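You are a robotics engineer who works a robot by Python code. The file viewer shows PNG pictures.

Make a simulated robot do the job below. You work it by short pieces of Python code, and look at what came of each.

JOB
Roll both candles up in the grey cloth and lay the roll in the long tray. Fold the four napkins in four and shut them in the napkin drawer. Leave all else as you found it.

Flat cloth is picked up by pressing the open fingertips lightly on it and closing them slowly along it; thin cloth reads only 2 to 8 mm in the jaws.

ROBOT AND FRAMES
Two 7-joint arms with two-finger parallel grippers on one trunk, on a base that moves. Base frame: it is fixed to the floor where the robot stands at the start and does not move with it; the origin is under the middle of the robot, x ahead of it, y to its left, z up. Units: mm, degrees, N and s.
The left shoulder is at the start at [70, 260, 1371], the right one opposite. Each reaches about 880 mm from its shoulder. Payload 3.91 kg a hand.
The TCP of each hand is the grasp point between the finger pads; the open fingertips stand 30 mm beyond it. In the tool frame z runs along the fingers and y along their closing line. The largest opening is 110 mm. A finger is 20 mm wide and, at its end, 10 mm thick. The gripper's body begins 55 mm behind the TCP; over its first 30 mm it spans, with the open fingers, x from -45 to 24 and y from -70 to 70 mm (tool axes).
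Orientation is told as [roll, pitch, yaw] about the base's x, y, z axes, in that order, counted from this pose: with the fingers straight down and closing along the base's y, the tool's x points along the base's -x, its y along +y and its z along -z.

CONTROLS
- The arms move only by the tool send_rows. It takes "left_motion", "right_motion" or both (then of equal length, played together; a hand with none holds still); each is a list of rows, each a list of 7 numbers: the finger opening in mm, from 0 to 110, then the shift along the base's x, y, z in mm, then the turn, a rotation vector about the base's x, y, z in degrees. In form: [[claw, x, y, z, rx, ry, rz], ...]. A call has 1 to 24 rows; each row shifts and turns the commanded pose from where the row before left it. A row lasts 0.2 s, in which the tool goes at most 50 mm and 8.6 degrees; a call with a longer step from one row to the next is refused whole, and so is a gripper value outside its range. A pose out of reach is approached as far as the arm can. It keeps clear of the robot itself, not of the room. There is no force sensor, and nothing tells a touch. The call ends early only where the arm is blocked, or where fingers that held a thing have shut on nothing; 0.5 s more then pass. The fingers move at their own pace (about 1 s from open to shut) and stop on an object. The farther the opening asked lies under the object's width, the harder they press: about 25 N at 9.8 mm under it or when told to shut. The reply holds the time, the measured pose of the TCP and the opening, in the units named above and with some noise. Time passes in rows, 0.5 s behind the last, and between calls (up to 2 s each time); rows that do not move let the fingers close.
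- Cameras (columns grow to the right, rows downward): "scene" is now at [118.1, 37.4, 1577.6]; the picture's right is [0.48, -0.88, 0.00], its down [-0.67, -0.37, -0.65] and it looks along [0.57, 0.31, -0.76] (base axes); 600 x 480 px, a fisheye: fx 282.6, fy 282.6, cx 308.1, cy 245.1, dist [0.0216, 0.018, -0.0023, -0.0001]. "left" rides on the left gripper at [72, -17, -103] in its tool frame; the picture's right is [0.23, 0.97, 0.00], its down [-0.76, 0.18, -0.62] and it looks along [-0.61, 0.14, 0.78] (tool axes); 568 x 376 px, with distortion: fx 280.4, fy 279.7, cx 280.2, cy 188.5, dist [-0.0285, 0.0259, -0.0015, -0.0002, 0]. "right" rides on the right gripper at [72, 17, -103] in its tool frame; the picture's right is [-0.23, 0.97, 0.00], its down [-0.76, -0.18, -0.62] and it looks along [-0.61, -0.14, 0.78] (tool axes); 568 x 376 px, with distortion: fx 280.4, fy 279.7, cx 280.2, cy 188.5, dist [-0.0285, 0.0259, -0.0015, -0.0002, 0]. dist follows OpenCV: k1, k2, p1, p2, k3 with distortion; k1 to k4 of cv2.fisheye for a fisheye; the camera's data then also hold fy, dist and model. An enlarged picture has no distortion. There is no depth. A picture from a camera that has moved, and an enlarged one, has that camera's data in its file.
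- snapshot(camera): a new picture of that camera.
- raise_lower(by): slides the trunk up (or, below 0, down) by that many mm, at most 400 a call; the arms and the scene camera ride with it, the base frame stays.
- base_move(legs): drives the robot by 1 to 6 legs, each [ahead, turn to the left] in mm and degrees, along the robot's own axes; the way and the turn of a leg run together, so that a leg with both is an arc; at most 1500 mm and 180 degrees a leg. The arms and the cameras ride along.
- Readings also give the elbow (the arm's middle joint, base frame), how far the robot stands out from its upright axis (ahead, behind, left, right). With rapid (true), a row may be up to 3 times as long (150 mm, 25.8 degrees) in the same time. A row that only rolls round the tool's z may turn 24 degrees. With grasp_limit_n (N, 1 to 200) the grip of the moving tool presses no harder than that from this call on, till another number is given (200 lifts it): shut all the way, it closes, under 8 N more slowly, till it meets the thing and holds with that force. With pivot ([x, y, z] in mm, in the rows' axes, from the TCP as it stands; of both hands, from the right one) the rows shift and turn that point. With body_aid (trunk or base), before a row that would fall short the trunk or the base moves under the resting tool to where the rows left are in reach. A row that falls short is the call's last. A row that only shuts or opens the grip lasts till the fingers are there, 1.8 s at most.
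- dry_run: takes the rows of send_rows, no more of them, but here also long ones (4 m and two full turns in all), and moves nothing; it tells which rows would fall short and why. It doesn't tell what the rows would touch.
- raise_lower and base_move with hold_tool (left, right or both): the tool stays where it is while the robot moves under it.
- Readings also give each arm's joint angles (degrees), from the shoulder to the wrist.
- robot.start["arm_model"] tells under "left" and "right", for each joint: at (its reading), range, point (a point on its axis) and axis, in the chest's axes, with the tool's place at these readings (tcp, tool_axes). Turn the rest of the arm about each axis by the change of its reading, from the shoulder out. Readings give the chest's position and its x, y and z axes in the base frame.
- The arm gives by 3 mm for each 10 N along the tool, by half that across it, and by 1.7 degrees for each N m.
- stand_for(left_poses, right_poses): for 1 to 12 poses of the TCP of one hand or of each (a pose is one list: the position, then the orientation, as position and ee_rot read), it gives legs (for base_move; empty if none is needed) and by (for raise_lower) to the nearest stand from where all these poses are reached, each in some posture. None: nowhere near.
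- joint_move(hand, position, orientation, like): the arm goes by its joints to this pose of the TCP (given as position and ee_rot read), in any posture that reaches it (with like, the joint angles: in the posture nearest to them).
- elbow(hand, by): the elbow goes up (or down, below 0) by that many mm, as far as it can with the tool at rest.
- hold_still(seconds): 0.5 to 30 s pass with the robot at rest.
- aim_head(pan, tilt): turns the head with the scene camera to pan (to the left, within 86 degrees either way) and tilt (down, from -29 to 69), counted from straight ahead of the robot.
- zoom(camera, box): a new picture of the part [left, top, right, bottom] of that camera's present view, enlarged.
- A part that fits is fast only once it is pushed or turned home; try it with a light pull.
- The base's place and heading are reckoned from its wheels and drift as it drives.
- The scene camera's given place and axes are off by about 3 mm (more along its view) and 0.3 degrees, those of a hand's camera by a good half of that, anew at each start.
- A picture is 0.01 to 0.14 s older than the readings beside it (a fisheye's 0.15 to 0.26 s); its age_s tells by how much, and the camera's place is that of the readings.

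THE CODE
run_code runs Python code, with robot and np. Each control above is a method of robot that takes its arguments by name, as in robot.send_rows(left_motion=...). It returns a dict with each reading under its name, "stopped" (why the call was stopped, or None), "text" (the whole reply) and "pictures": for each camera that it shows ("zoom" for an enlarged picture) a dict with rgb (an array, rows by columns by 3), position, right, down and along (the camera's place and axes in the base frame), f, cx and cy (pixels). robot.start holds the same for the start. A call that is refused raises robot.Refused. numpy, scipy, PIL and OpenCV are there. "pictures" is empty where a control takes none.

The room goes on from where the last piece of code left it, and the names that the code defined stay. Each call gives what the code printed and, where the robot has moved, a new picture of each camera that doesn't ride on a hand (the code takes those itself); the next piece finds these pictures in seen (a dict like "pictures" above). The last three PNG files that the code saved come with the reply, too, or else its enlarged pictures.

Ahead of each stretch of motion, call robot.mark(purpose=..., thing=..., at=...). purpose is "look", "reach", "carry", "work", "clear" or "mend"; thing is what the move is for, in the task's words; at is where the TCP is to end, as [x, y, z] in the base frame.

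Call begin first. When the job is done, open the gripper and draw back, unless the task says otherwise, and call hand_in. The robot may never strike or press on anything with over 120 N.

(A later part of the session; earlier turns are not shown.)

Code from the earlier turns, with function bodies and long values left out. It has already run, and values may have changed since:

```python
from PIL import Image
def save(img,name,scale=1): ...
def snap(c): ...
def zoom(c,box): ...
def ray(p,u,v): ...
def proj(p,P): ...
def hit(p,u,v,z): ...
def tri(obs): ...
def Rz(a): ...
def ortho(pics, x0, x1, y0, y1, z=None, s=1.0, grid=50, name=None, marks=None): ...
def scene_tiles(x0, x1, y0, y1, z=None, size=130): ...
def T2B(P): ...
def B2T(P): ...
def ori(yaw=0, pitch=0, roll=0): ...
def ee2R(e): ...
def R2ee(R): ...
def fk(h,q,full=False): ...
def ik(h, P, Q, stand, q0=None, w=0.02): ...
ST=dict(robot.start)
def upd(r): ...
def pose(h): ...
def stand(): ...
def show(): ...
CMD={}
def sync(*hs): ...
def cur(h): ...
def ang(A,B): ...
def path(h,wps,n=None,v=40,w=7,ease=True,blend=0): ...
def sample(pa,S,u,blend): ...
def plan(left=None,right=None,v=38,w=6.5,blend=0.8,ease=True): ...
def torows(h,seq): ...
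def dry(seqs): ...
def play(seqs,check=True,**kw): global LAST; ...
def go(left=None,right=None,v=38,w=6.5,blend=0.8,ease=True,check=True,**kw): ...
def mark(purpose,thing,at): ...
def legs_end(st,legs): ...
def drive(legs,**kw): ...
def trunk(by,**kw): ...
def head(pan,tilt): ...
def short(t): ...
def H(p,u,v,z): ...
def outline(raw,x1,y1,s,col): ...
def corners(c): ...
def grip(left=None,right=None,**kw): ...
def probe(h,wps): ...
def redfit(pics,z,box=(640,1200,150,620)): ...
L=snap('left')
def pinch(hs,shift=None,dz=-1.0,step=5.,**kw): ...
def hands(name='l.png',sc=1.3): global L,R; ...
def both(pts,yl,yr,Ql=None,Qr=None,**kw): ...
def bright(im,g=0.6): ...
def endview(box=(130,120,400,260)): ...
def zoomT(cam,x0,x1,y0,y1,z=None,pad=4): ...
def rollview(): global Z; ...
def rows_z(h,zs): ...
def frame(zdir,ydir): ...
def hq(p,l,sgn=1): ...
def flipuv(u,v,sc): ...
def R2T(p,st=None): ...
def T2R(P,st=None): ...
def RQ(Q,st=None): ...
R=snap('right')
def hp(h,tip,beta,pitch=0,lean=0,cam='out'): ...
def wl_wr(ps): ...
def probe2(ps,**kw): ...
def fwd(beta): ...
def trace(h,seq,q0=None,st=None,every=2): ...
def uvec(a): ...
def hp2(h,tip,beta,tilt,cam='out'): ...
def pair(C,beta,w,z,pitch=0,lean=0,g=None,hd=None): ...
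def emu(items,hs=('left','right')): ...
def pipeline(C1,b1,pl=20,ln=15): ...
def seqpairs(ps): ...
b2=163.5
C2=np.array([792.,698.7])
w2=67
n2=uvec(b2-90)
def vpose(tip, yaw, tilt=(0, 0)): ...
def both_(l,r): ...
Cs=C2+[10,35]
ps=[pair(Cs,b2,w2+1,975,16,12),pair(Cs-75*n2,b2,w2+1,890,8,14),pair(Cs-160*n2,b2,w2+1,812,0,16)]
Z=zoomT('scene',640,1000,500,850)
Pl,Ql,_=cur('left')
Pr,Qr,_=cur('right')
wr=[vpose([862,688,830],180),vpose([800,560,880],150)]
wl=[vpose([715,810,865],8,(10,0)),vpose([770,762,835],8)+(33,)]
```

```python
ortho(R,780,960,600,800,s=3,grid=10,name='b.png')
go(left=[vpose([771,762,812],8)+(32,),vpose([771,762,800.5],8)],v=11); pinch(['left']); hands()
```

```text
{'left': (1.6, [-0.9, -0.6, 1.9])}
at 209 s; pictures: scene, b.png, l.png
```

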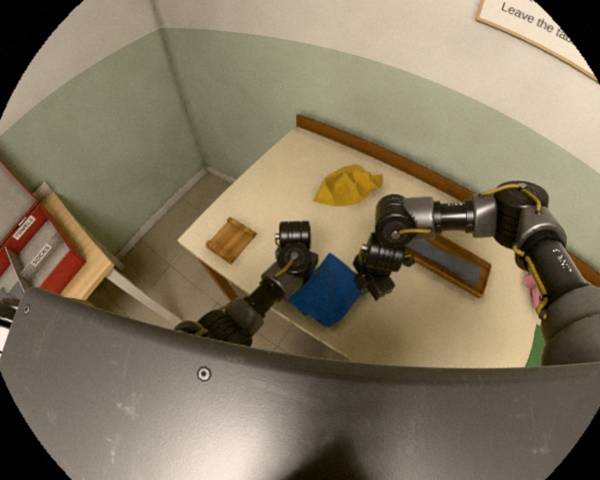

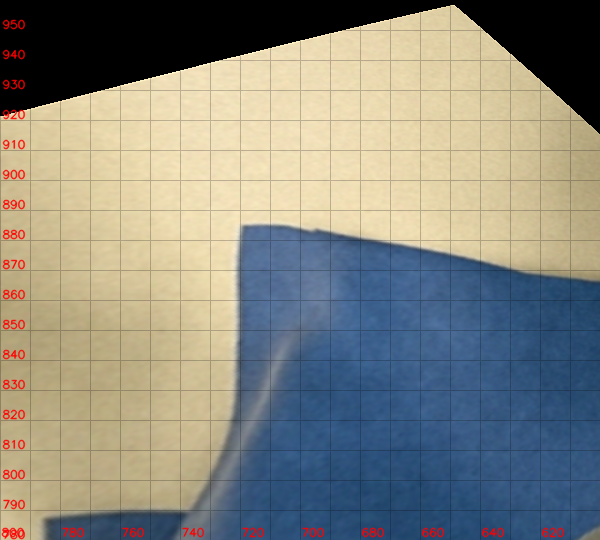

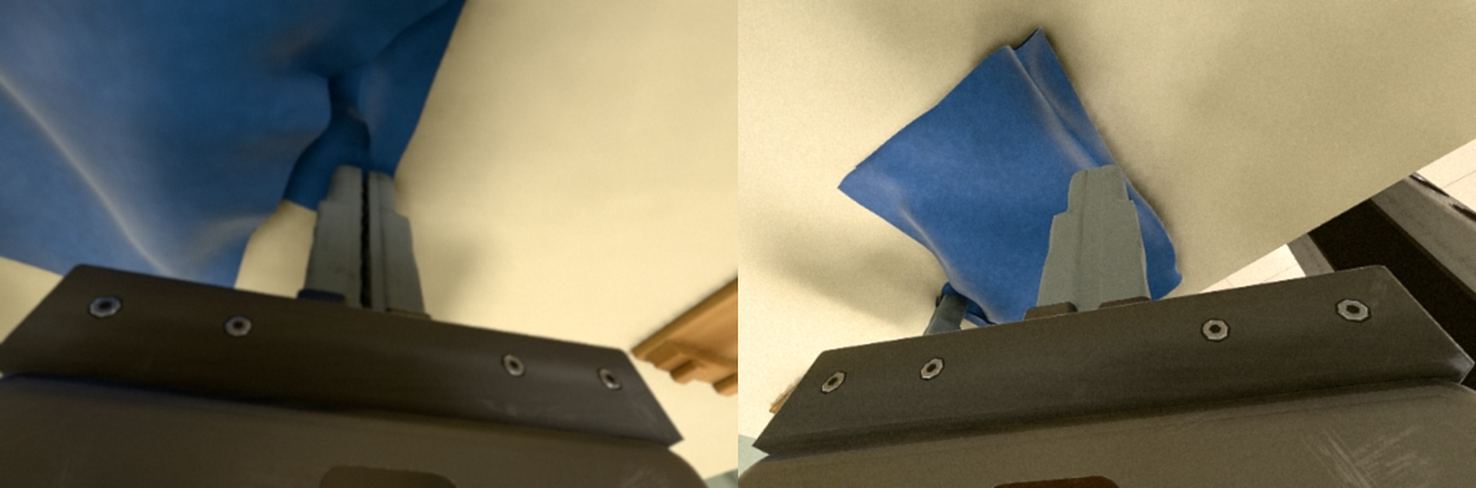

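```python
def pinch(hs,shift=None,dz=-1.0,step=5.,**kw):
    seqs={}
    n=int(np.ceil((max(cur(h)[2] for h in hs)-12)/step))
    for h in hs:
        P,Q,g=cur(h); sh=np.zeros(3) if shift is None else np.array(shift[h] if isinstance(shift,dict) else shift,float)
        P=P+[0,0,dz]; s=[(P,Q,g)] if dz else []
        for i in range(1,n+1):
            gi=g+(12-g)*i/n; s.append((P+sh*(g-gi)/g,Q,gi))
        s+= [(P+sh,Q,0.),(P+sh,Q,0.)]
        seqs[h]=s
    r=play(seqs,check=False,**kw); print({h:(ST[h+'_gripper_width'],(pose(h)[0]-cur(h)[0]).round(1).tolist()) for h in hs})
    return all(ST[h+'_gripper_width']>0.8 for h in hs)
mark('mend','blue napkin, far corner',[868,698,831])
wl=[vpose([768,772,815],8),vpose([735,835,835],20,(10,-8))]
wr=[vpose([840,640,860],170)+(30,),vpose([868,698,832],180,(0,-1))+(33,)]
print(probe('left',wl),probe('right',wr))
go(left=wl,right=wr,v=24); show(); hands()
ortho(R,780,960,600,800,s=3,grid=10,name='a.png')
```

```text
OK OK
left [728.2 839.3 863.9] z-axis [ 0.17 -0.14 -0.98] y-axis [-0.33  0.92 -0.19] w 1.6 q [7, -9, -6, 93, 40, -95, -38] elb [ 433.  727. 1033.]
right [866.8 698.4 861.4] z-axis [ 0.   -0.01 -1.  ] y-axis [ 0.   -1.    0.01] w 33.5 q [69, -11, -120, 46, -58, 2, -2] elb [ 824.  509. 1254.]
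stand [ 386.6  483.5   25.  1400.4] out [610.0, 280.0, 320.0, 330.0] t 211.6 stopped None 17:06
at 212 s; pictures: scene, l.png, a.png
```

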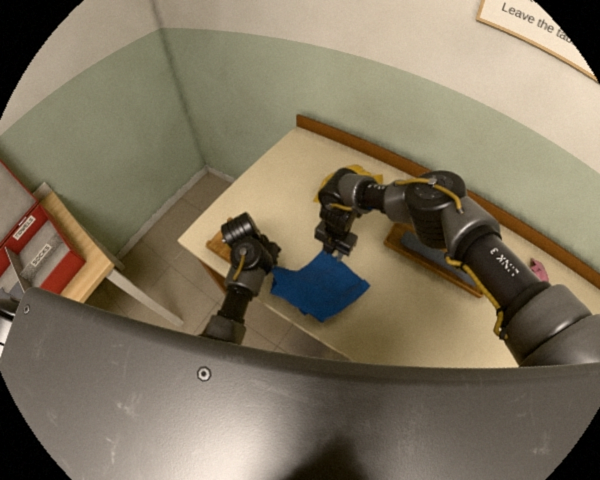

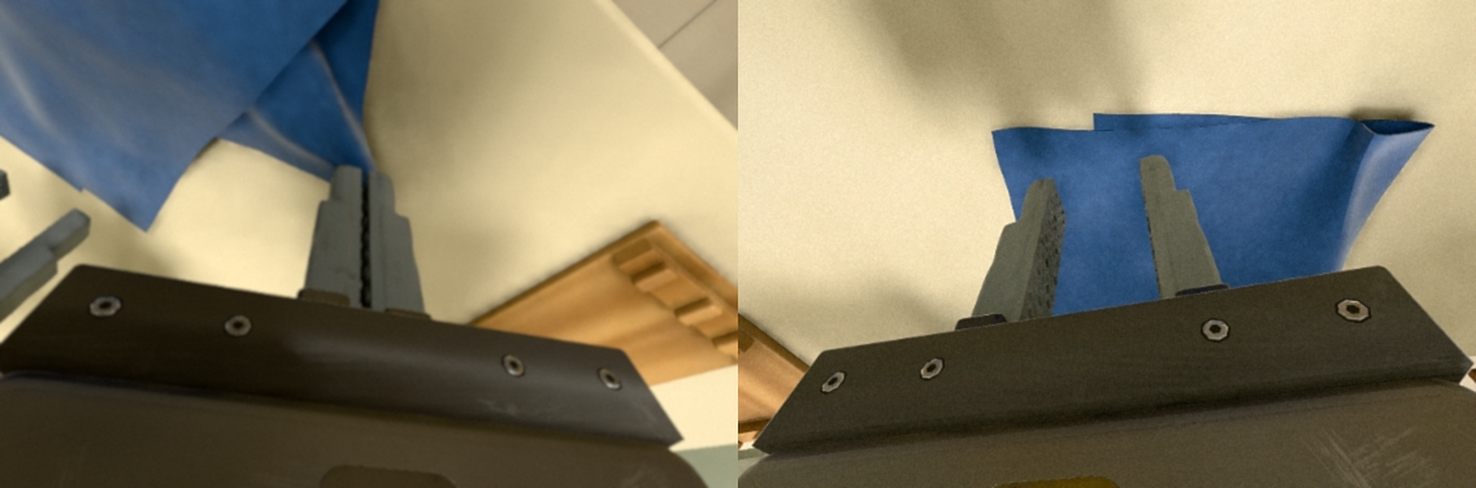

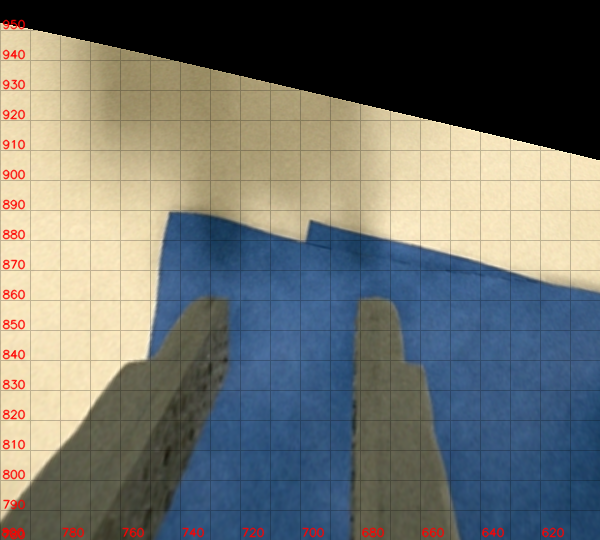

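```python
w=[vpose([869,724,814],186)+(30,),vpose([869,724,800.4],186)]
print(probe('right',w))
go(right=w,v=12); ok=pinch(['right']); hands()
```

```text
OK
{'right': (0.0, [-0.7, -0.2, 2.3])}
at 216 s; pictures: scene, l.png
```

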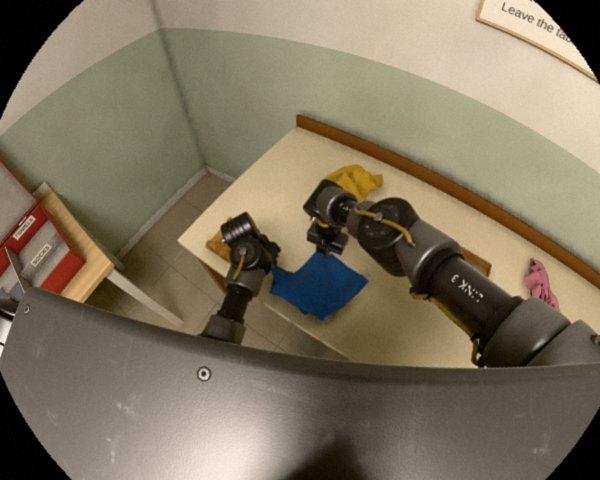

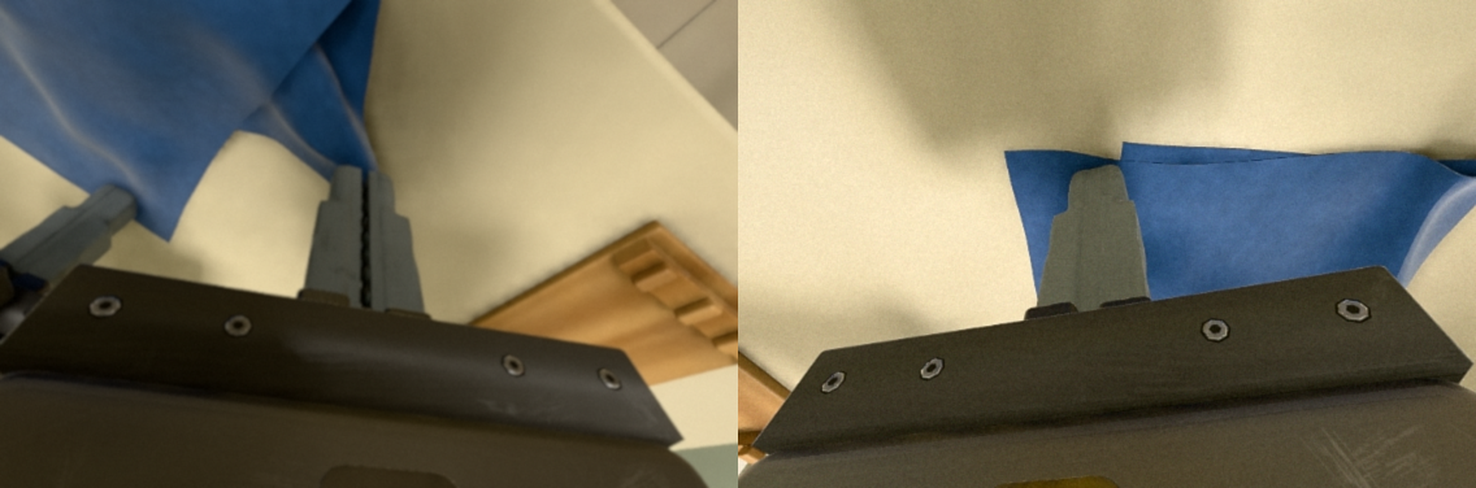

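```python
show()
go(right=[vpose([869,738,822],186)+(25,)],v=12)
R=snap('right'); raw=ortho(R,820,920,680,800,s=6,grid=10,name='a.png'); show()
```

```text
left [728.  838.8 864.2] z-axis [ 0.17 -0.14 -0.98] y-axis [-0.33  0.92 -0.19] w 1.6 q [7, -8, -6, 93, 40, -95, -38] elb [ 433.  728. 1032.]
right [868.3 723.8 831.7] z-axis [ 0. -0. -1.] y-axis [ 0.11 -0.99  0.  ] w 0.0 q [62, -22, -136, 22, -52, 18, -10] elb [ 756.  550. 1221.]
stand [ 385.7  482.9   25.  1399.6] out [630.0, 280.0, 320.0, 340.0] t 216.1 stopped None 17:07
left [728.6 838.7 863.9] z-axis [ 0.17 -0.14 -0.98] y-axis [-0.33  0.92 -0.19] w 1.6 q [7, -8, -7, 93, 40, -95, -38] elb [ 433.  728. 1032.]
right [868.2 737.6 851.9] z-axis [ 0.  0. -1.] y-axis [ 0.11 -0.99 -0.  ] w 25.0 q [65, -23, -133, 23, -54, 18, -10] elb [ 760.  556. 1236.]
stand [ 386.7  483.5   25.  1399.6] out [640.0, 280.0, 320.0, 340.0] t 217.3 stopped None 17:07
at 217 s; pictures: scene, a.png
```

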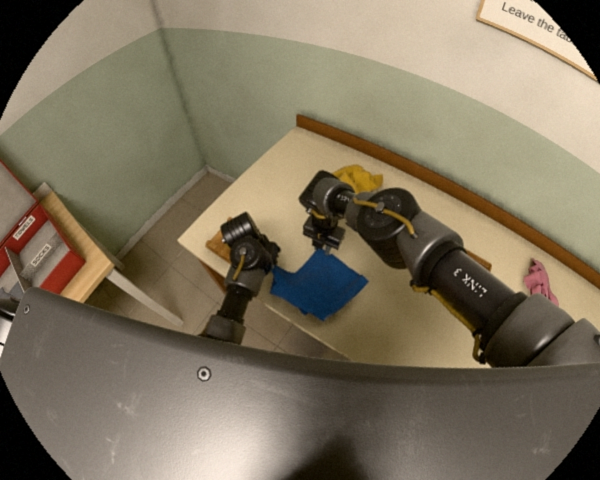

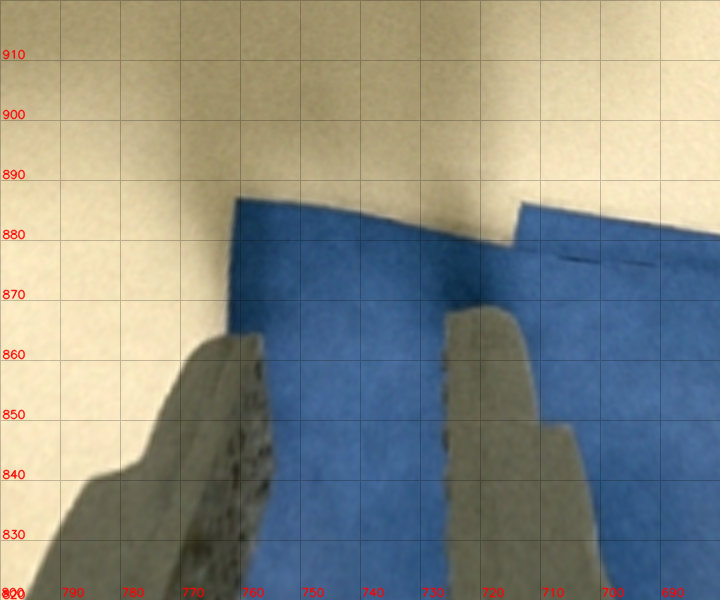

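```python
w=[vpose([871,742.5,812],186,(0,-.4))+(28,),vpose([871,742.5,800.4],186,(0,-.4))]
t=probe('right',w); print(t)
if t!='OK':
    Cl=cur('left')[2]; drive([[0,8]],hold_tool='both'); print(probe('right',w))
go(right=w,v=10); show(); ok=pinch(['right'],step=4); hands()
```

```text
[871. 743. 830.] right hand would fall short: row 1 (row 1: the arm would meet the robot's body; short by 22.0 mm and 0.0 degrees; another posture of the arm reaches the last pose
[871. 743. 830.] right hand would fall short: row 1 (row 1: the arm would meet the robot's body; short by 15.0 mm and 0.0 degrees; another posture of the arm reaches the last pose
DRY: right hand would fall short: row 2, 3, 4 (row 2: the arm would meet the robot's body; short by 6.0 mm and 0.0 degrees; another posture of the arm reaches the last pose; with body_aid the robot looks for a place from which the rows are in reach)
Traceback (most recent call last):
  File "code86", line 6, in <module>
    go(right=w,v=10); show(); ok=pinch(['right'],step=4); hands()
    ~~^^^^^^^^^^^^^^
  File "code10", line 66, in go
    return play(plan(left,right,v,w,blend,ease),check=check,**kw)
  File "code10", line 53, in play
    if 'fall short' in t and 'body_aid' not in kw: print('DRY:',t); raise RuntimeError('out of reach')
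                                                                    ^^^^^^^^^^^^^^^^^^^^^^^^^^^^^^^^^^
RuntimeError: out of reach
at 218 s; pictures: scene
```

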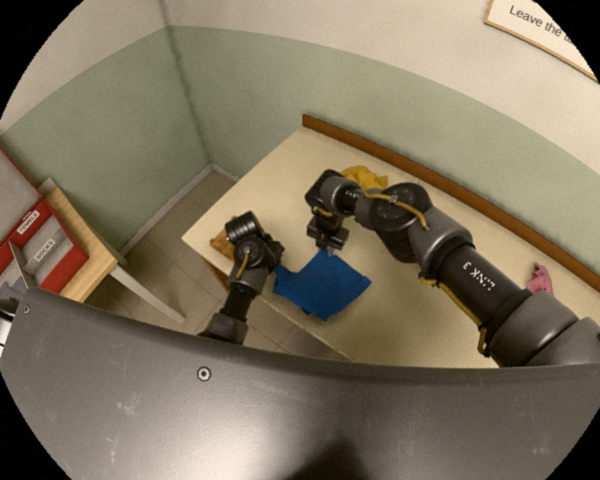

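```python
show(); print(CMD['left'][2],CMD['right'][2])
s0=stand()
for dz in (-30,-60,-90):
    st=(s0[0],s0[1],s0[2],s0[3]+dz)
    it=[(st,{'left':cur('left'),'right':cur('right')}),(st,{'left':cur('left'),'right':w[1]+(28,)})]
    print(dz,emu(it))
```

```text
left [729.8 838.5 863.8] z-axis [ 0.17 -0.14 -0.98] y-axis [-0.33  0.92 -0.19] w 1.6 q [8, -9, -8, 92, 40, -94, -37] elb [ 434.  726. 1034.]
right [867.8 737.4 851. ] z-axis [-0.  0. -1.] y-axis [ 0.11 -0.99 -0.  ] w 25.0 q [66, -20, -129, 28, -54, 14, -9] elb [ 776.  553. 1240.]
stand [ 387.5  482.5   25.9 1399.6] out [630.0, 280.0, 320.0, 330.0] t 218.5 stopped None 17:08
0.0 25.0
-30 every row is in reach
-60 left hand would fall short: row 1, 2 (row 1: the arm would meet the robot's body; short by 30.0 mm and 0.0 degrees; another posture of the arm reaches the last pose
-90 left hand would fall short: row 1, 2 (row 1: the arm would meet the robot's body; short by 61.0 mm and 0.0 degrees; another posture of the arm reaches the last pose
at 218 s; pictures: scene
```

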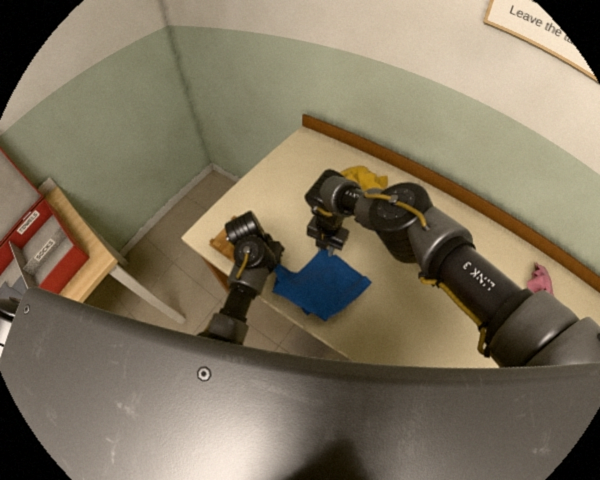

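```python
go(right=[vpose([871,742.5,826],186,(0,-.4))+(28,)],v=10)
trunk(-22)
go(right=[w[1]],v=10); show(); ok=pinch(['right'],step=4); hands()
```

```text
left [728.3 839.  841.9] z-axis [ 0.17 -0.14 -0.98] y-axis [-0.33  0.92 -0.19] w 1.6 q [8, -9, -8, 92, 40, -94, -37] elb [ 434.  726. 1012.]
right [871.  742.8 831.5] z-axis [-0.   -0.01 -1.  ] y-axis [ 0.1  -0.99  0.01] w 28.1 q [66, -23, -139, 24, -51, 22, -4] elb [ 761.  563. 1217.]
stand [ 385.4  483.3   25.9 1377.2] out [640.0, 280.0, 330.0, 330.0] t 221.3 stopped None 17:08
{'right': (0.0, [0.7, 0.7, 2.0])}
at 224 s; pictures: scene, l.png
```

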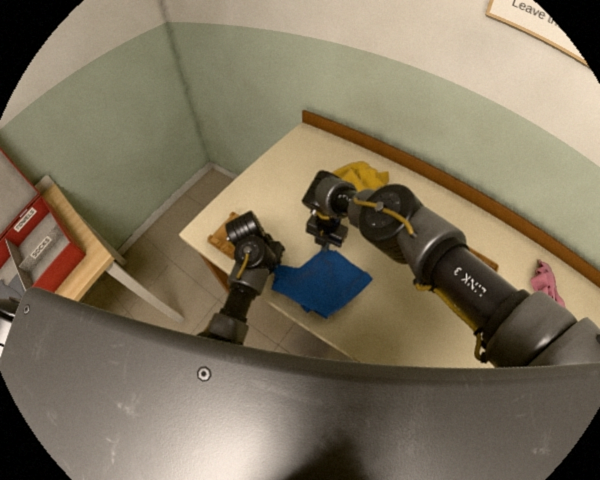

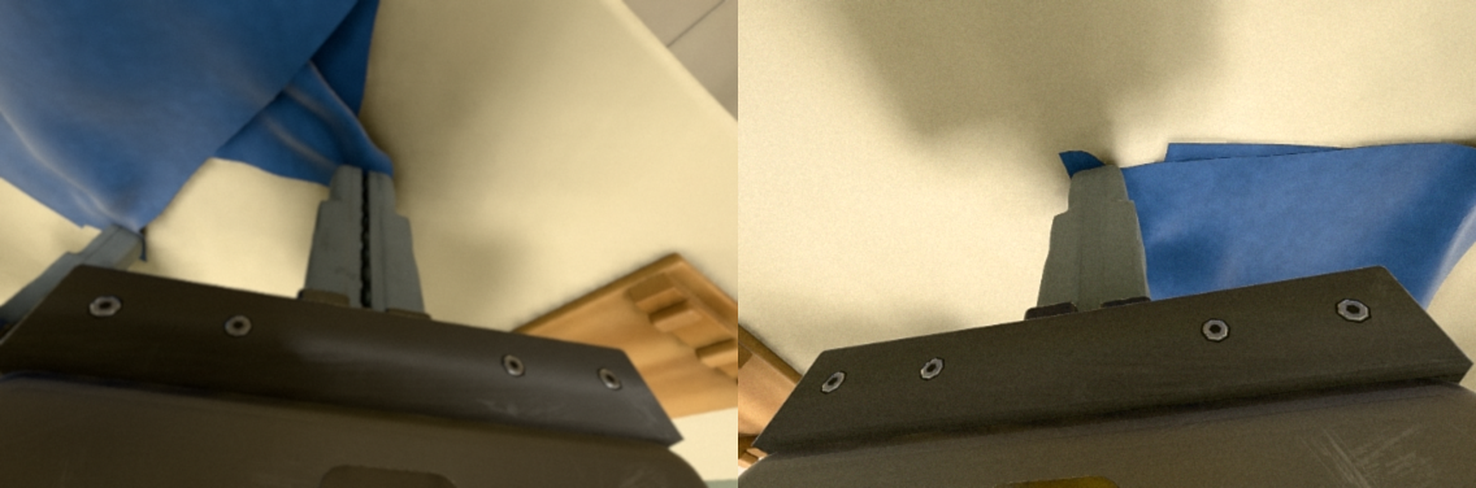

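```python
go(right=[vpose([866,735,826],186)],v=10); show(); hands()
Zl=zoom('left',[30,120,180,220]); save(bright(Zl['rgb'],.8),'z.png')
```

```text
left [728.9 838.9 841.5] z-axis [ 0.17 -0.14 -0.98] y-axis [-0.33  0.92 -0.19] w 1.6 q [8, -9, -8, 92, 40, -94, -37] elb [ 434.  726. 1012.]
right [866.7 735.  856.1] z-axis [-0.   -0.01 -1.  ] y-axis [ 0.1  -1.    0.01] w 0.0 q [71, -16, -126, 40, -57, 10, -5] elb [ 805.  543. 1245.]
stand [ 386.3  483.4   25.9 1377.5] out [630.0, 280.0, 320.0, 330.0] t 225.3 stopped None 17:09
at 225 s; pictures: scene, l.png, z.png
```

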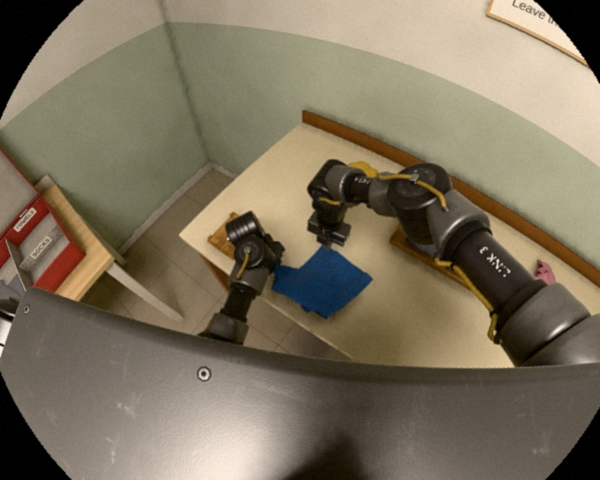

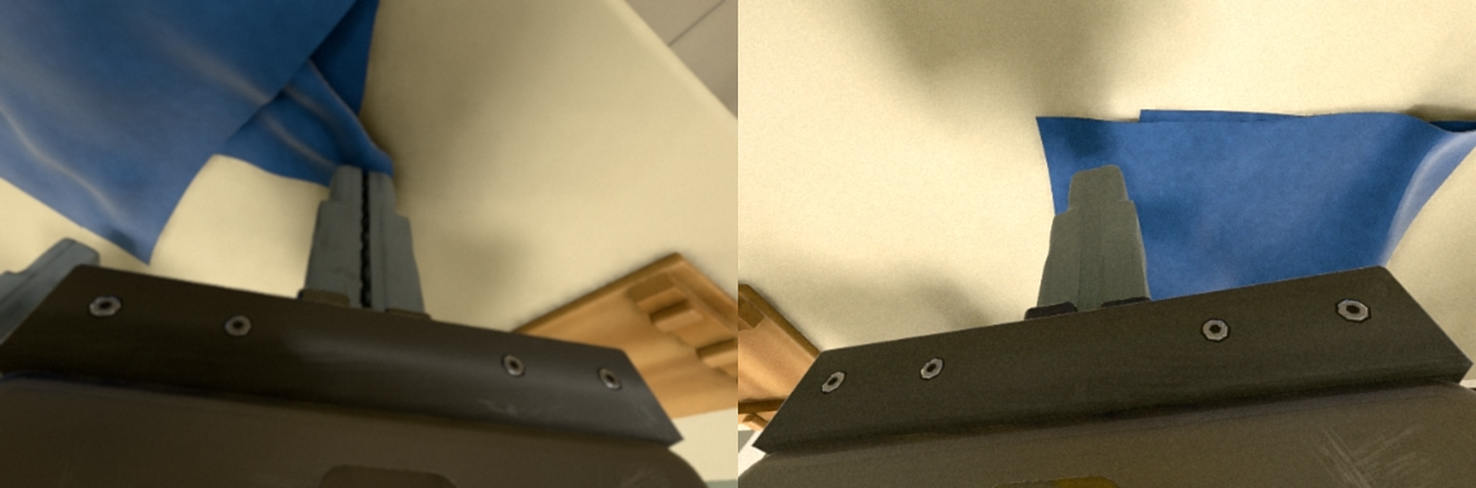

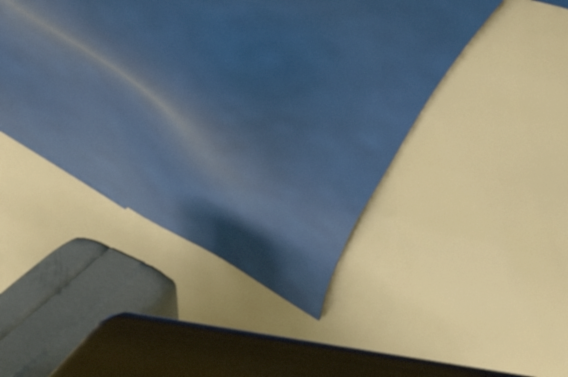

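```python
R=snap('right'); raw=ortho(R,820,920,680,800,s=6,grid=10,name='a.png')
print(probe('right',[vpose([869,741,812],186)+(30,),vpose([869,741,797],186)]))
```

```text
OK
at 225 s; pictures: scene, a.png
```

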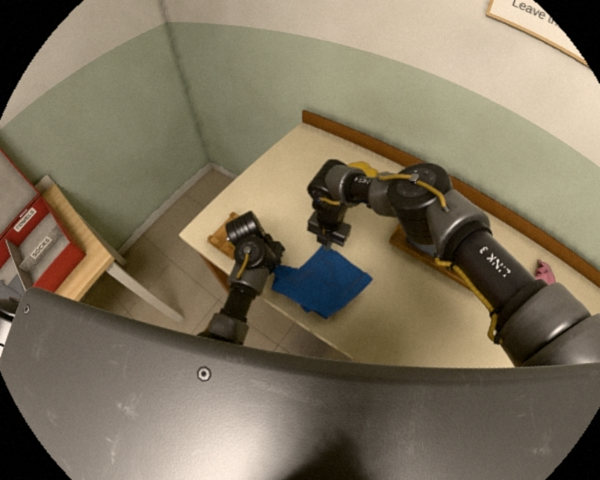

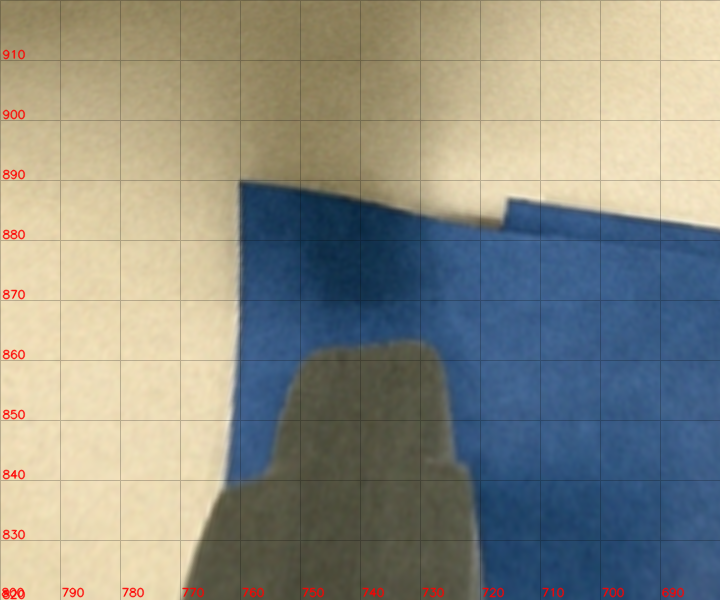

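```python
w=[vpose([860,742,822],272)+(40,),vpose([860,744,808],272),vpose([860,744,799],272)]
t=probe('right',w+[vpose([860,744,797.5],272)]); print(t)
if t=='OK':
    go(right=w[:2],v=14,w=8); go(right=w[2:],v=6); print((pose('right')[0]-cur('right')[0]).round(1),pose('right')[1][:,1]); ok=pinch(['right']); hands()
```

```text
OK
[ 0.5 -0.2  2.3] [1.   0.03 0.  ]
right off by [1.  0.2 3.3]
{'right': (3.9, [1.0, 0.2, 3.3])}
at 237 s; pictures: scene, l.png
```

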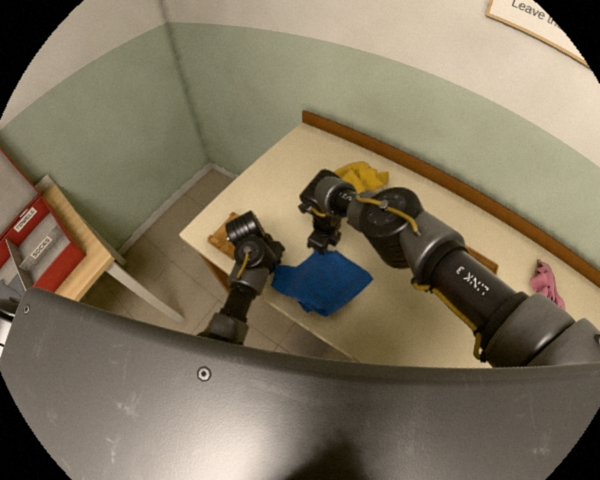

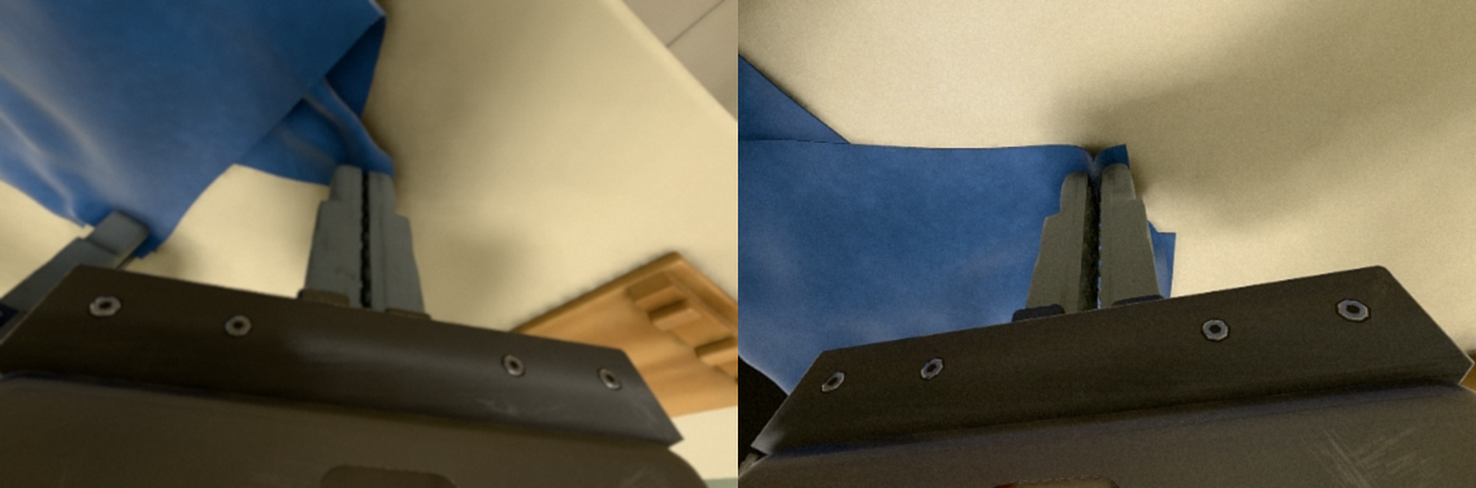

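```python
s0=stand(); HD=s0[2]
def RP(x,y,st=None): return R2T([x,y,0],st)[:2]
def hold(C,beta,w,z,pitch=0,lean=0,yl=-2,yr=90,g=None,hd=None):
    hd=stand()[2] if hd is None else hd; u=uvec(beta); o={}
    for h,sg,dy in(('left',1,yl),('right',-1,yr)):
        p=pitch[h] if isinstance(pitch,dict) else pitch; l=lean[h] if isinstance(lean,dict) else lean
        o[h]=vpose(list(np.array(C)+sg*w*u)+[z],beta+dy,p*uvec(hd)-sg*l*u)+(g,)
    return o
SH=(s0[0],s0[1],HD,1428); B=HD+90
def lr(l,r): return {'left':l+(None,),'right':r+(None,)}
for pr,ph in((50,50),(35,45),(20,45)):
    it=[(SH,lr(vpose([735,840,900],35,12*uvec(HD)),vpose([860,700,870],255))),
        (SH,hold(RP(500,50),B,110,1000,{'left':22,'right':pr/3},yl=-40,yr=100)),
        (SH,hold(RP(570,30),B,140,1150,{'left':ph,'right':pr})),
        (SH,hold(RP(480,30),B,143,1050,{'left':ph*.8,'right':pr*.7})),
        (SH,hold(RP(395,30),B,143,965,{'left':25,'right':pr*.3})),
        (SH,hold(RP(545,30),B,143,808,5)),
        (SH,hold(RP(545,30),B,143,860,5)),
        (SH,pair(RP(490,30),B+45,110,860,0,12)),
        (SH,pair(RP(490,30),B+90,78,830,0,12)),
        (SH,pair(RP(490,30),B+90,78,800,0,12)),
        (SH,pair(RP(490,30),B+90,78,990,10,12))]
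    print(pr,ph,emu(it))
```

```text
50 50 left hand would fall short: row 6 (row 6: the arm would meet the robot's body; short by 50.0 mm and 4.0 degrees; another posture of the arm reaches the last pose
right hand would fall short: row 9, 10, 11 (row 9: joint 3 at its end (1 is at the shoulder); short by 71.0 mm and 37.0 degrees; another posture of the arm reaches the last pose
35 45 left hand would fall short: row 6 (row 6: the arm would meet the robot's body; short by 53.0 mm and 5.0 degrees; another posture of the arm reaches the last pose
right hand would fall short: row 9, 10, 11 (row 9: joint 3 at its end (1 is at the shoulder); short by 71.0 mm and 37.0 degrees; another posture of the arm reaches the last pose
20 45 left hand would fall short: row 6 (row 6: the arm would meet the robot's body; short by 53.0 mm and 5.0 degrees; another posture of the arm reaches the last pose
right hand would fall short: row 9, 10, 11 (row 9: joint 3 at its end (1 is at the shoulder); short by 71.0 mm and 37.0 degrees; another posture of the arm reaches the last pose
at 237 s; pictures: scene
```

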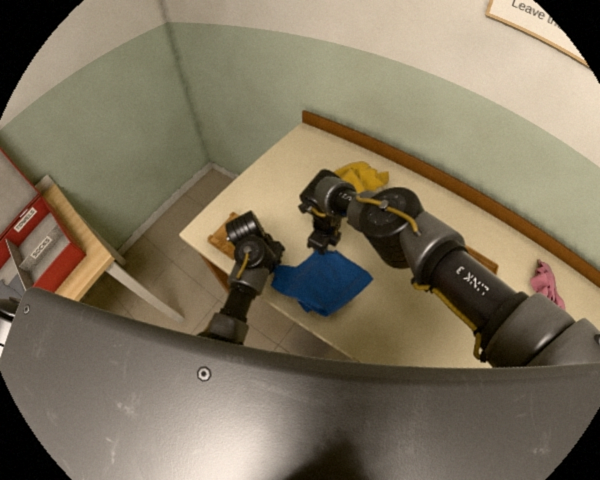

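```python
SLo=(s0[0],s0[1],HD,1365)
def test(Cc,B,pr=30):
    f=fwd(B)
    it=[(SH,lr(vpose([735,840,900],35,12*uvec(HD)),vpose([860,700,870],255))),
        (SH,hold(Cc+20*f,B,110,1000,{'left':22,'right':pr/3},5,yl=-25,yr=120)),
        (SH,hold(Cc+85*f,B,140,1150,{'left':45,'right':pr},8)),
        (SH,hold(Cc,B,143,1050,{'left':35,'right':pr*.7},8)),
        (SH,hold(Cc-95*f,B,143,965,{'left':22,'right':pr*.3},8)),
        (SLo,hold(Cc-40*f,B,143,900,{'left':15,'right':5},8)),
        (SLo,hold(Cc+55*f,B,143,808,5,10)),
        (SLo,hold(Cc+55*f,B,143,860,5,10)),
        (SLo,pair(Cc,B+45,110,860,0,12)),
        (SLo,pair(Cc,B+90,78,830,0,12)),
        (SLo,pair(Cc,B+90,78,800,0,12)),
        (SH,pair(Cc,B+90,78,990,10,12))]
    return emu(it)
for B in (95,82):
    for c in ((480,0),(470,40)):
        print(B,c,RP(*c).round(),test(RP(*c),B))
```

```text
95 (480, 0) [817. 692.] left hand would fall short: row 7, 8, 9, 10 (row 7: the arm would meet the robot's body; short by 47.0 mm and 4.0 degrees; another posture of the arm reaches the last pose
95 (470, 40) [790. 724.] left hand would fall short: row 7, 9, 10 (row 7: the arm would meet the robot's body; short by 16.0 mm and 1.0 degrees; another posture of the arm reaches the last pose
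right hand would fall short: row 11 (row 11: joint 3 at its end (1 is at the shoulder); short by 11.0 mm and 0.0 degrees; another posture of the arm reaches the last pose
82 (480, 0) [817. 692.] left hand would fall short: row 7, 9, 10, 11, 12 (row 7: the arm would meet the robot's body; short by 61.0 mm and 5.0 degrees; another posture of the arm reaches the last pose
82 (470, 40) [790. 724.] left hand would fall short: row 7, 9, 10, 11, 12 (row 7: the arm would meet the robot's body; short by 31.0 mm and 3.0 degrees; another posture of the arm reaches the last pose
at 237 s; pictures: scene
```

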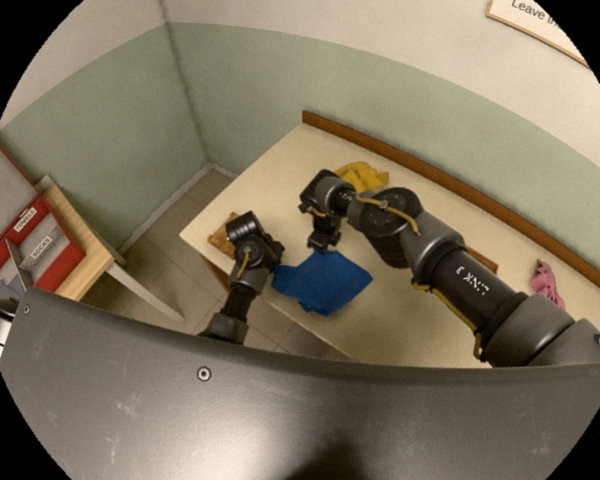

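```python
Cc=RP(475,20); B=90.; f=fwd(B); print(Cc)
mark('mend','blue napkin, hang it open by two corners',hold(Cc+85*f,B,140,1150,{'left':45,'right':30},0)['right'][0])
trunk(50)
ps=[lr(vpose([745,835,920],40,12*uvec(HD)),vpose([855,690,900],250)),hold(Cc+20*f,B,110,1020,{'left':25,'right':10},0,yl=-20,yr=115),hold(Cc+85*f,B,136,1160,{'left':45,'right':30},0)]
print(probe2(ps,v=28))
go(**wl_wr(ps),v=28); show(); hands()
Z=zoomT('scene',750,1000,480,930,1000); save(Z['rgb'],'z.png')
```

```text
[803.7  708.27]
OK
left [ 869.1  834.4 1181.6] z-axis [ 0.64  0.31 -0.71] y-axis [-0.77  0.15 -0.62] w 1.6 q [51, 17, -72, 112, 58, -103, 77] elb [ 561.  954. 1204.]
right [ 875.3  566.1 1185.7] z-axis [ 0.45  0.22 -0.87] y-axis [ 0.05 -0.97 -0.22] w 2.1 q [112, 12, -122, 132, -69, -27, 54] elb [ 905.  389. 1556.]
stand [ 386.4  483.5   25.9 1427.4] out [620.0, 280.0, 410.0, 400.0] t 242.5 stopped None 17:12
at 244 s; pictures: scene, l.png, z.png
```

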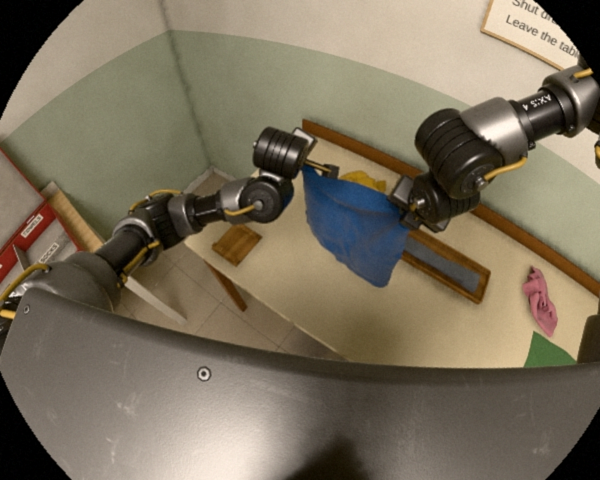

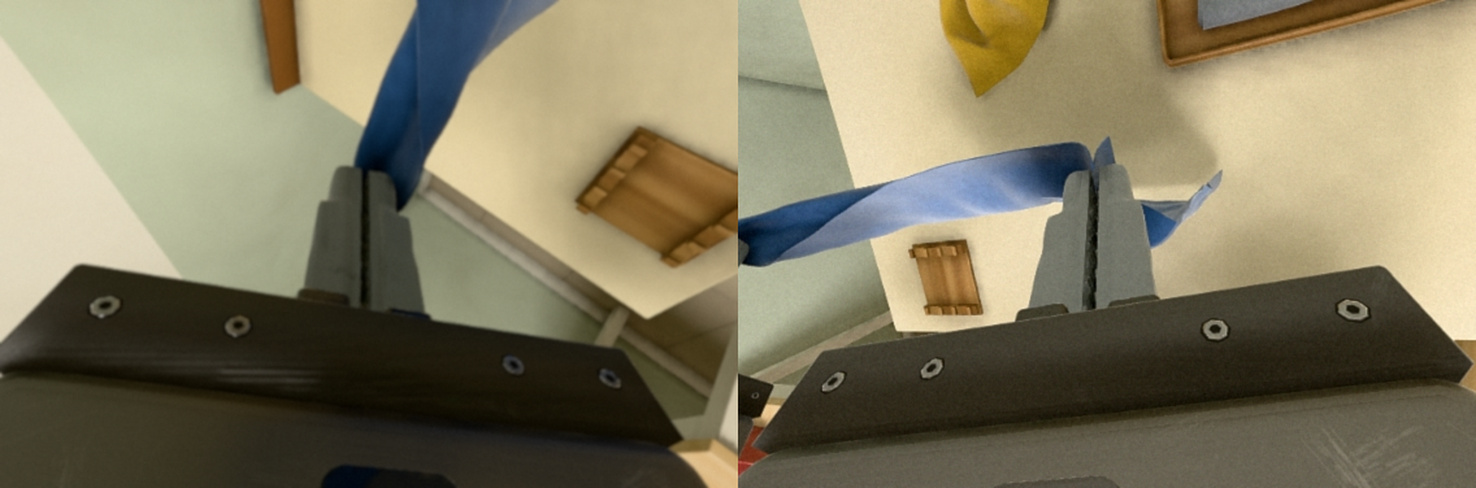

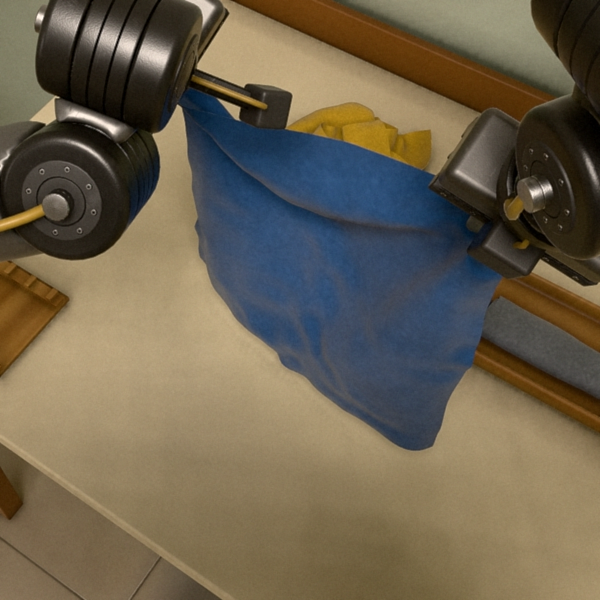

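```python
SH=stand(); SLo=(SH[0],SH[1],SH[2],1370)
def test2(Cc,B,ll):
    f=fwd(B); ln={'left':ll,'right':0}
    it=[(SH,hold(Cc+85*f,B,146,1150,{'left':45,'right':30},0)),
        (SH,hold(Cc,B,146,1050,{'left':35,'right':20},ln)),
        (SH,hold(Cc-95*f,B,146,965,{'left':22,'right':10},ln)),
        (SLo,hold(Cc-40*f,B,146,900,{'left':15,'right':5},ln)),
        (SLo,hold(Cc+55*f,B,146,808,5,ln)),
        (SLo,hold(Cc+55*f,B,146,860,5,ln)),
        (SLo,pair(Cc,B+45,110,860,0,12)),
        (SLo,pair(Cc,B+90,78,830,0,12)),
        (SLo,pair(Cc,B+90,78,800,0,12)),
        (SH,pair(Cc,B+90,78,990,10,12))]
    return emu(it)
for Bt,c,ll in((90,(475,20),0),(90,(475,20),-6),(80,(475,20),-3),(80,(470,45),-3),(72,(475,30),0)):
    print(Bt,c,ll,test2(RP(*c),Bt,ll))
```

```text
90 (475, 20) 0 every row is in reach
90 (475, 20) -6 every row is in reach
80 (475, 20) -3 left hand would fall short: row 7, 10 (row 7: the arm would meet the robot's body; short by 59.0 mm and 53.0 degrees; another posture of the arm reaches the last pose
80 (470, 45) -3 left hand would fall short: row 10 (row 10: the arm would meet the robot's body; short by 21.0 mm and 2.0 degrees; another posture of the arm reaches the last pose
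72 (475, 30) 0 left hand would fall short: row 7, 8, 9, 10 (row 7: the arm would meet the robot's body; short by 74.0 mm and 66.0 degrees; another posture of the arm reaches the last pose
at 245 s; pictures: scene
```

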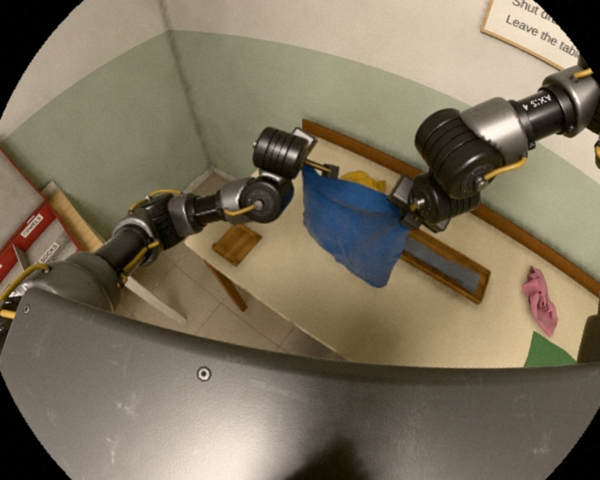

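```python
YC=708.
def hold2(X,z,w=146,pl=0,pr=0,dzl=-12,dxl=0,g=None,Y=None):
    Y=YC if Y is None else Y
    return {'left':vpose([X+dxl,Y+w,z+dzl],88,pl*uvec(HD))+(g,),'right':vpose([X,Y-w,z],180,pr*uvec(HD))+(g,)}
mark('work','first fold of the blue napkin',hold2(705,975,pl=22,pr=10)['right'][0])
ps=[hold2(925,1165,146,45,30),hold2(895,1125,146,42,27),hold2(800,1050,146,34,20),hold2(705,975,146,24,10)]
print(probe2(ps,v=20))
go(**wl_wr(ps),v=20); show(); hands()
Z=zoomT('scene',680,960,500,920); ortho(Z,600,1020,450,950,s=1.8,name='a.png')
```

```text
OK
left [693.9 847.6 990.7] z-axis [ 0.37  0.18 -0.91] y-axis [-0.93  0.07 -0.36] w 1.6 q [20, 26, -64, 119, 68, -98, 61] elb [ 387.  935. 1101.]
right [ 700.4  559.9 1004.2] z-axis [ 0.16  0.08 -0.98] y-axis [ 0.   -1.   -0.08] w 2.1 q [85, -6, -128, 126, -69, -33, 68] elb [ 867.  506. 1376.]
stand [ 386.4  483.2   25.9 1427.1] out [510.0, 280.0, 480.0, 320.0] t 249.3 stopped None 17:13
at 250 s; pictures: scene, l.png, a.png
```

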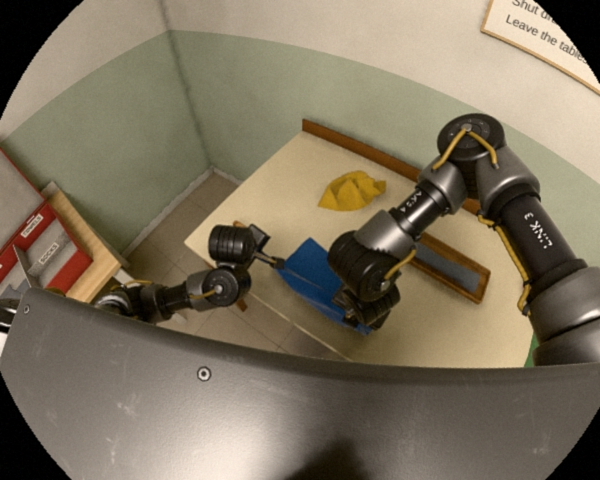

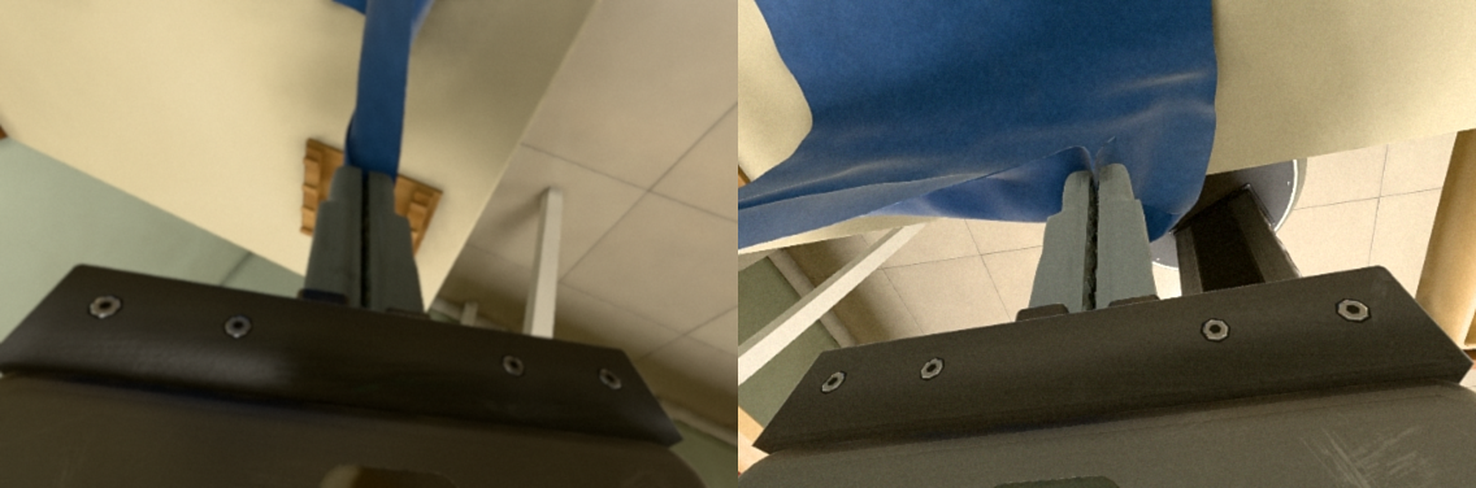

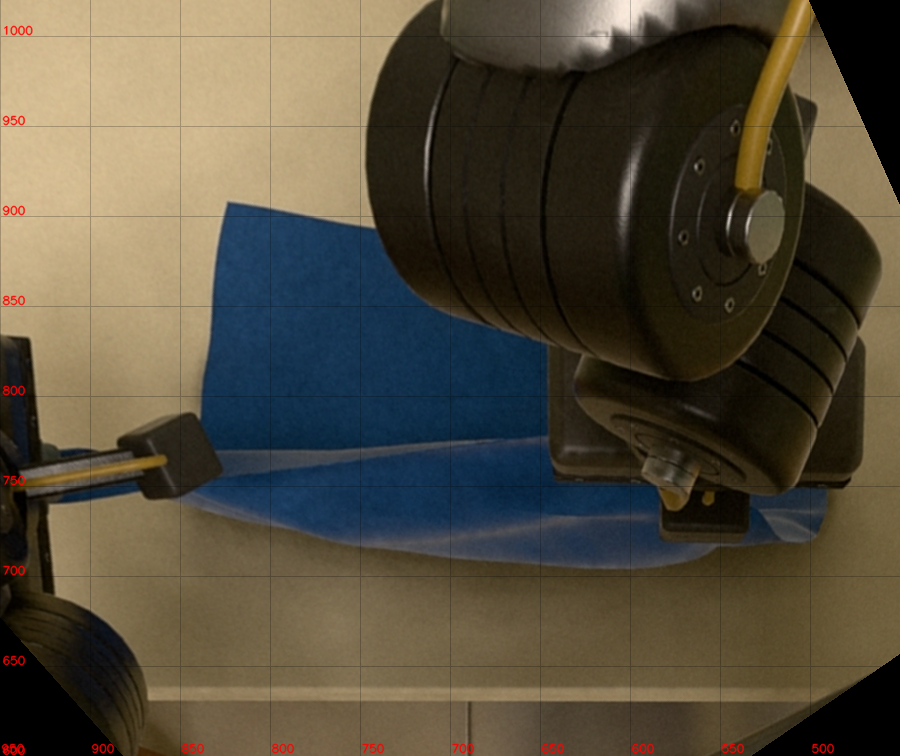

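```python
ortho([R],640,1000,420,900,s=1.6,name='b.png')
mark('work','first fold of the blue napkin',hold2(850,808)['right'][0])
trunk(-50)
ps=[hold2(790,880,146,15,5,Y=692)]
print(probe2(ps,v=20))
go(**wl_wr(ps),v=20); show(); hands()
Z=zoomT('scene',680,960,450,920); a=ortho(Z,640,1000,420,900,s=1.6,name='a.png'); ortho([R],640,1000,420,900,s=1.6,name='b.png')
save(np.hstack([np.array(Image.open('a.png')),np.array(Image.open('b.png'))]),'a.png')
```

```text
OK
left [783.5 833.9 896.2] z-axis [ 0.23  0.11 -0.97] y-axis [-0.97  0.05 -0.23] w 1.6 q [20, 3, -41, 91, 64, -96, 39] elb [ 468.  812. 1028.]
right [788.  544.7 909.6] z-axis [ 0.07  0.04 -1.  ] y-axis [ 0.   -1.   -0.04] w 2.1 q [81, 12, -126, 111, -58, -26, 33] elb [ 916.  399. 1299.]
stand [ 386.4  483.2   25.9 1377.7] out [560.0, 280.0, 330.0, 380.0] t 252.9 stopped None 17:13
at 253 s; pictures: scene, l.png, b.png, a.png
```

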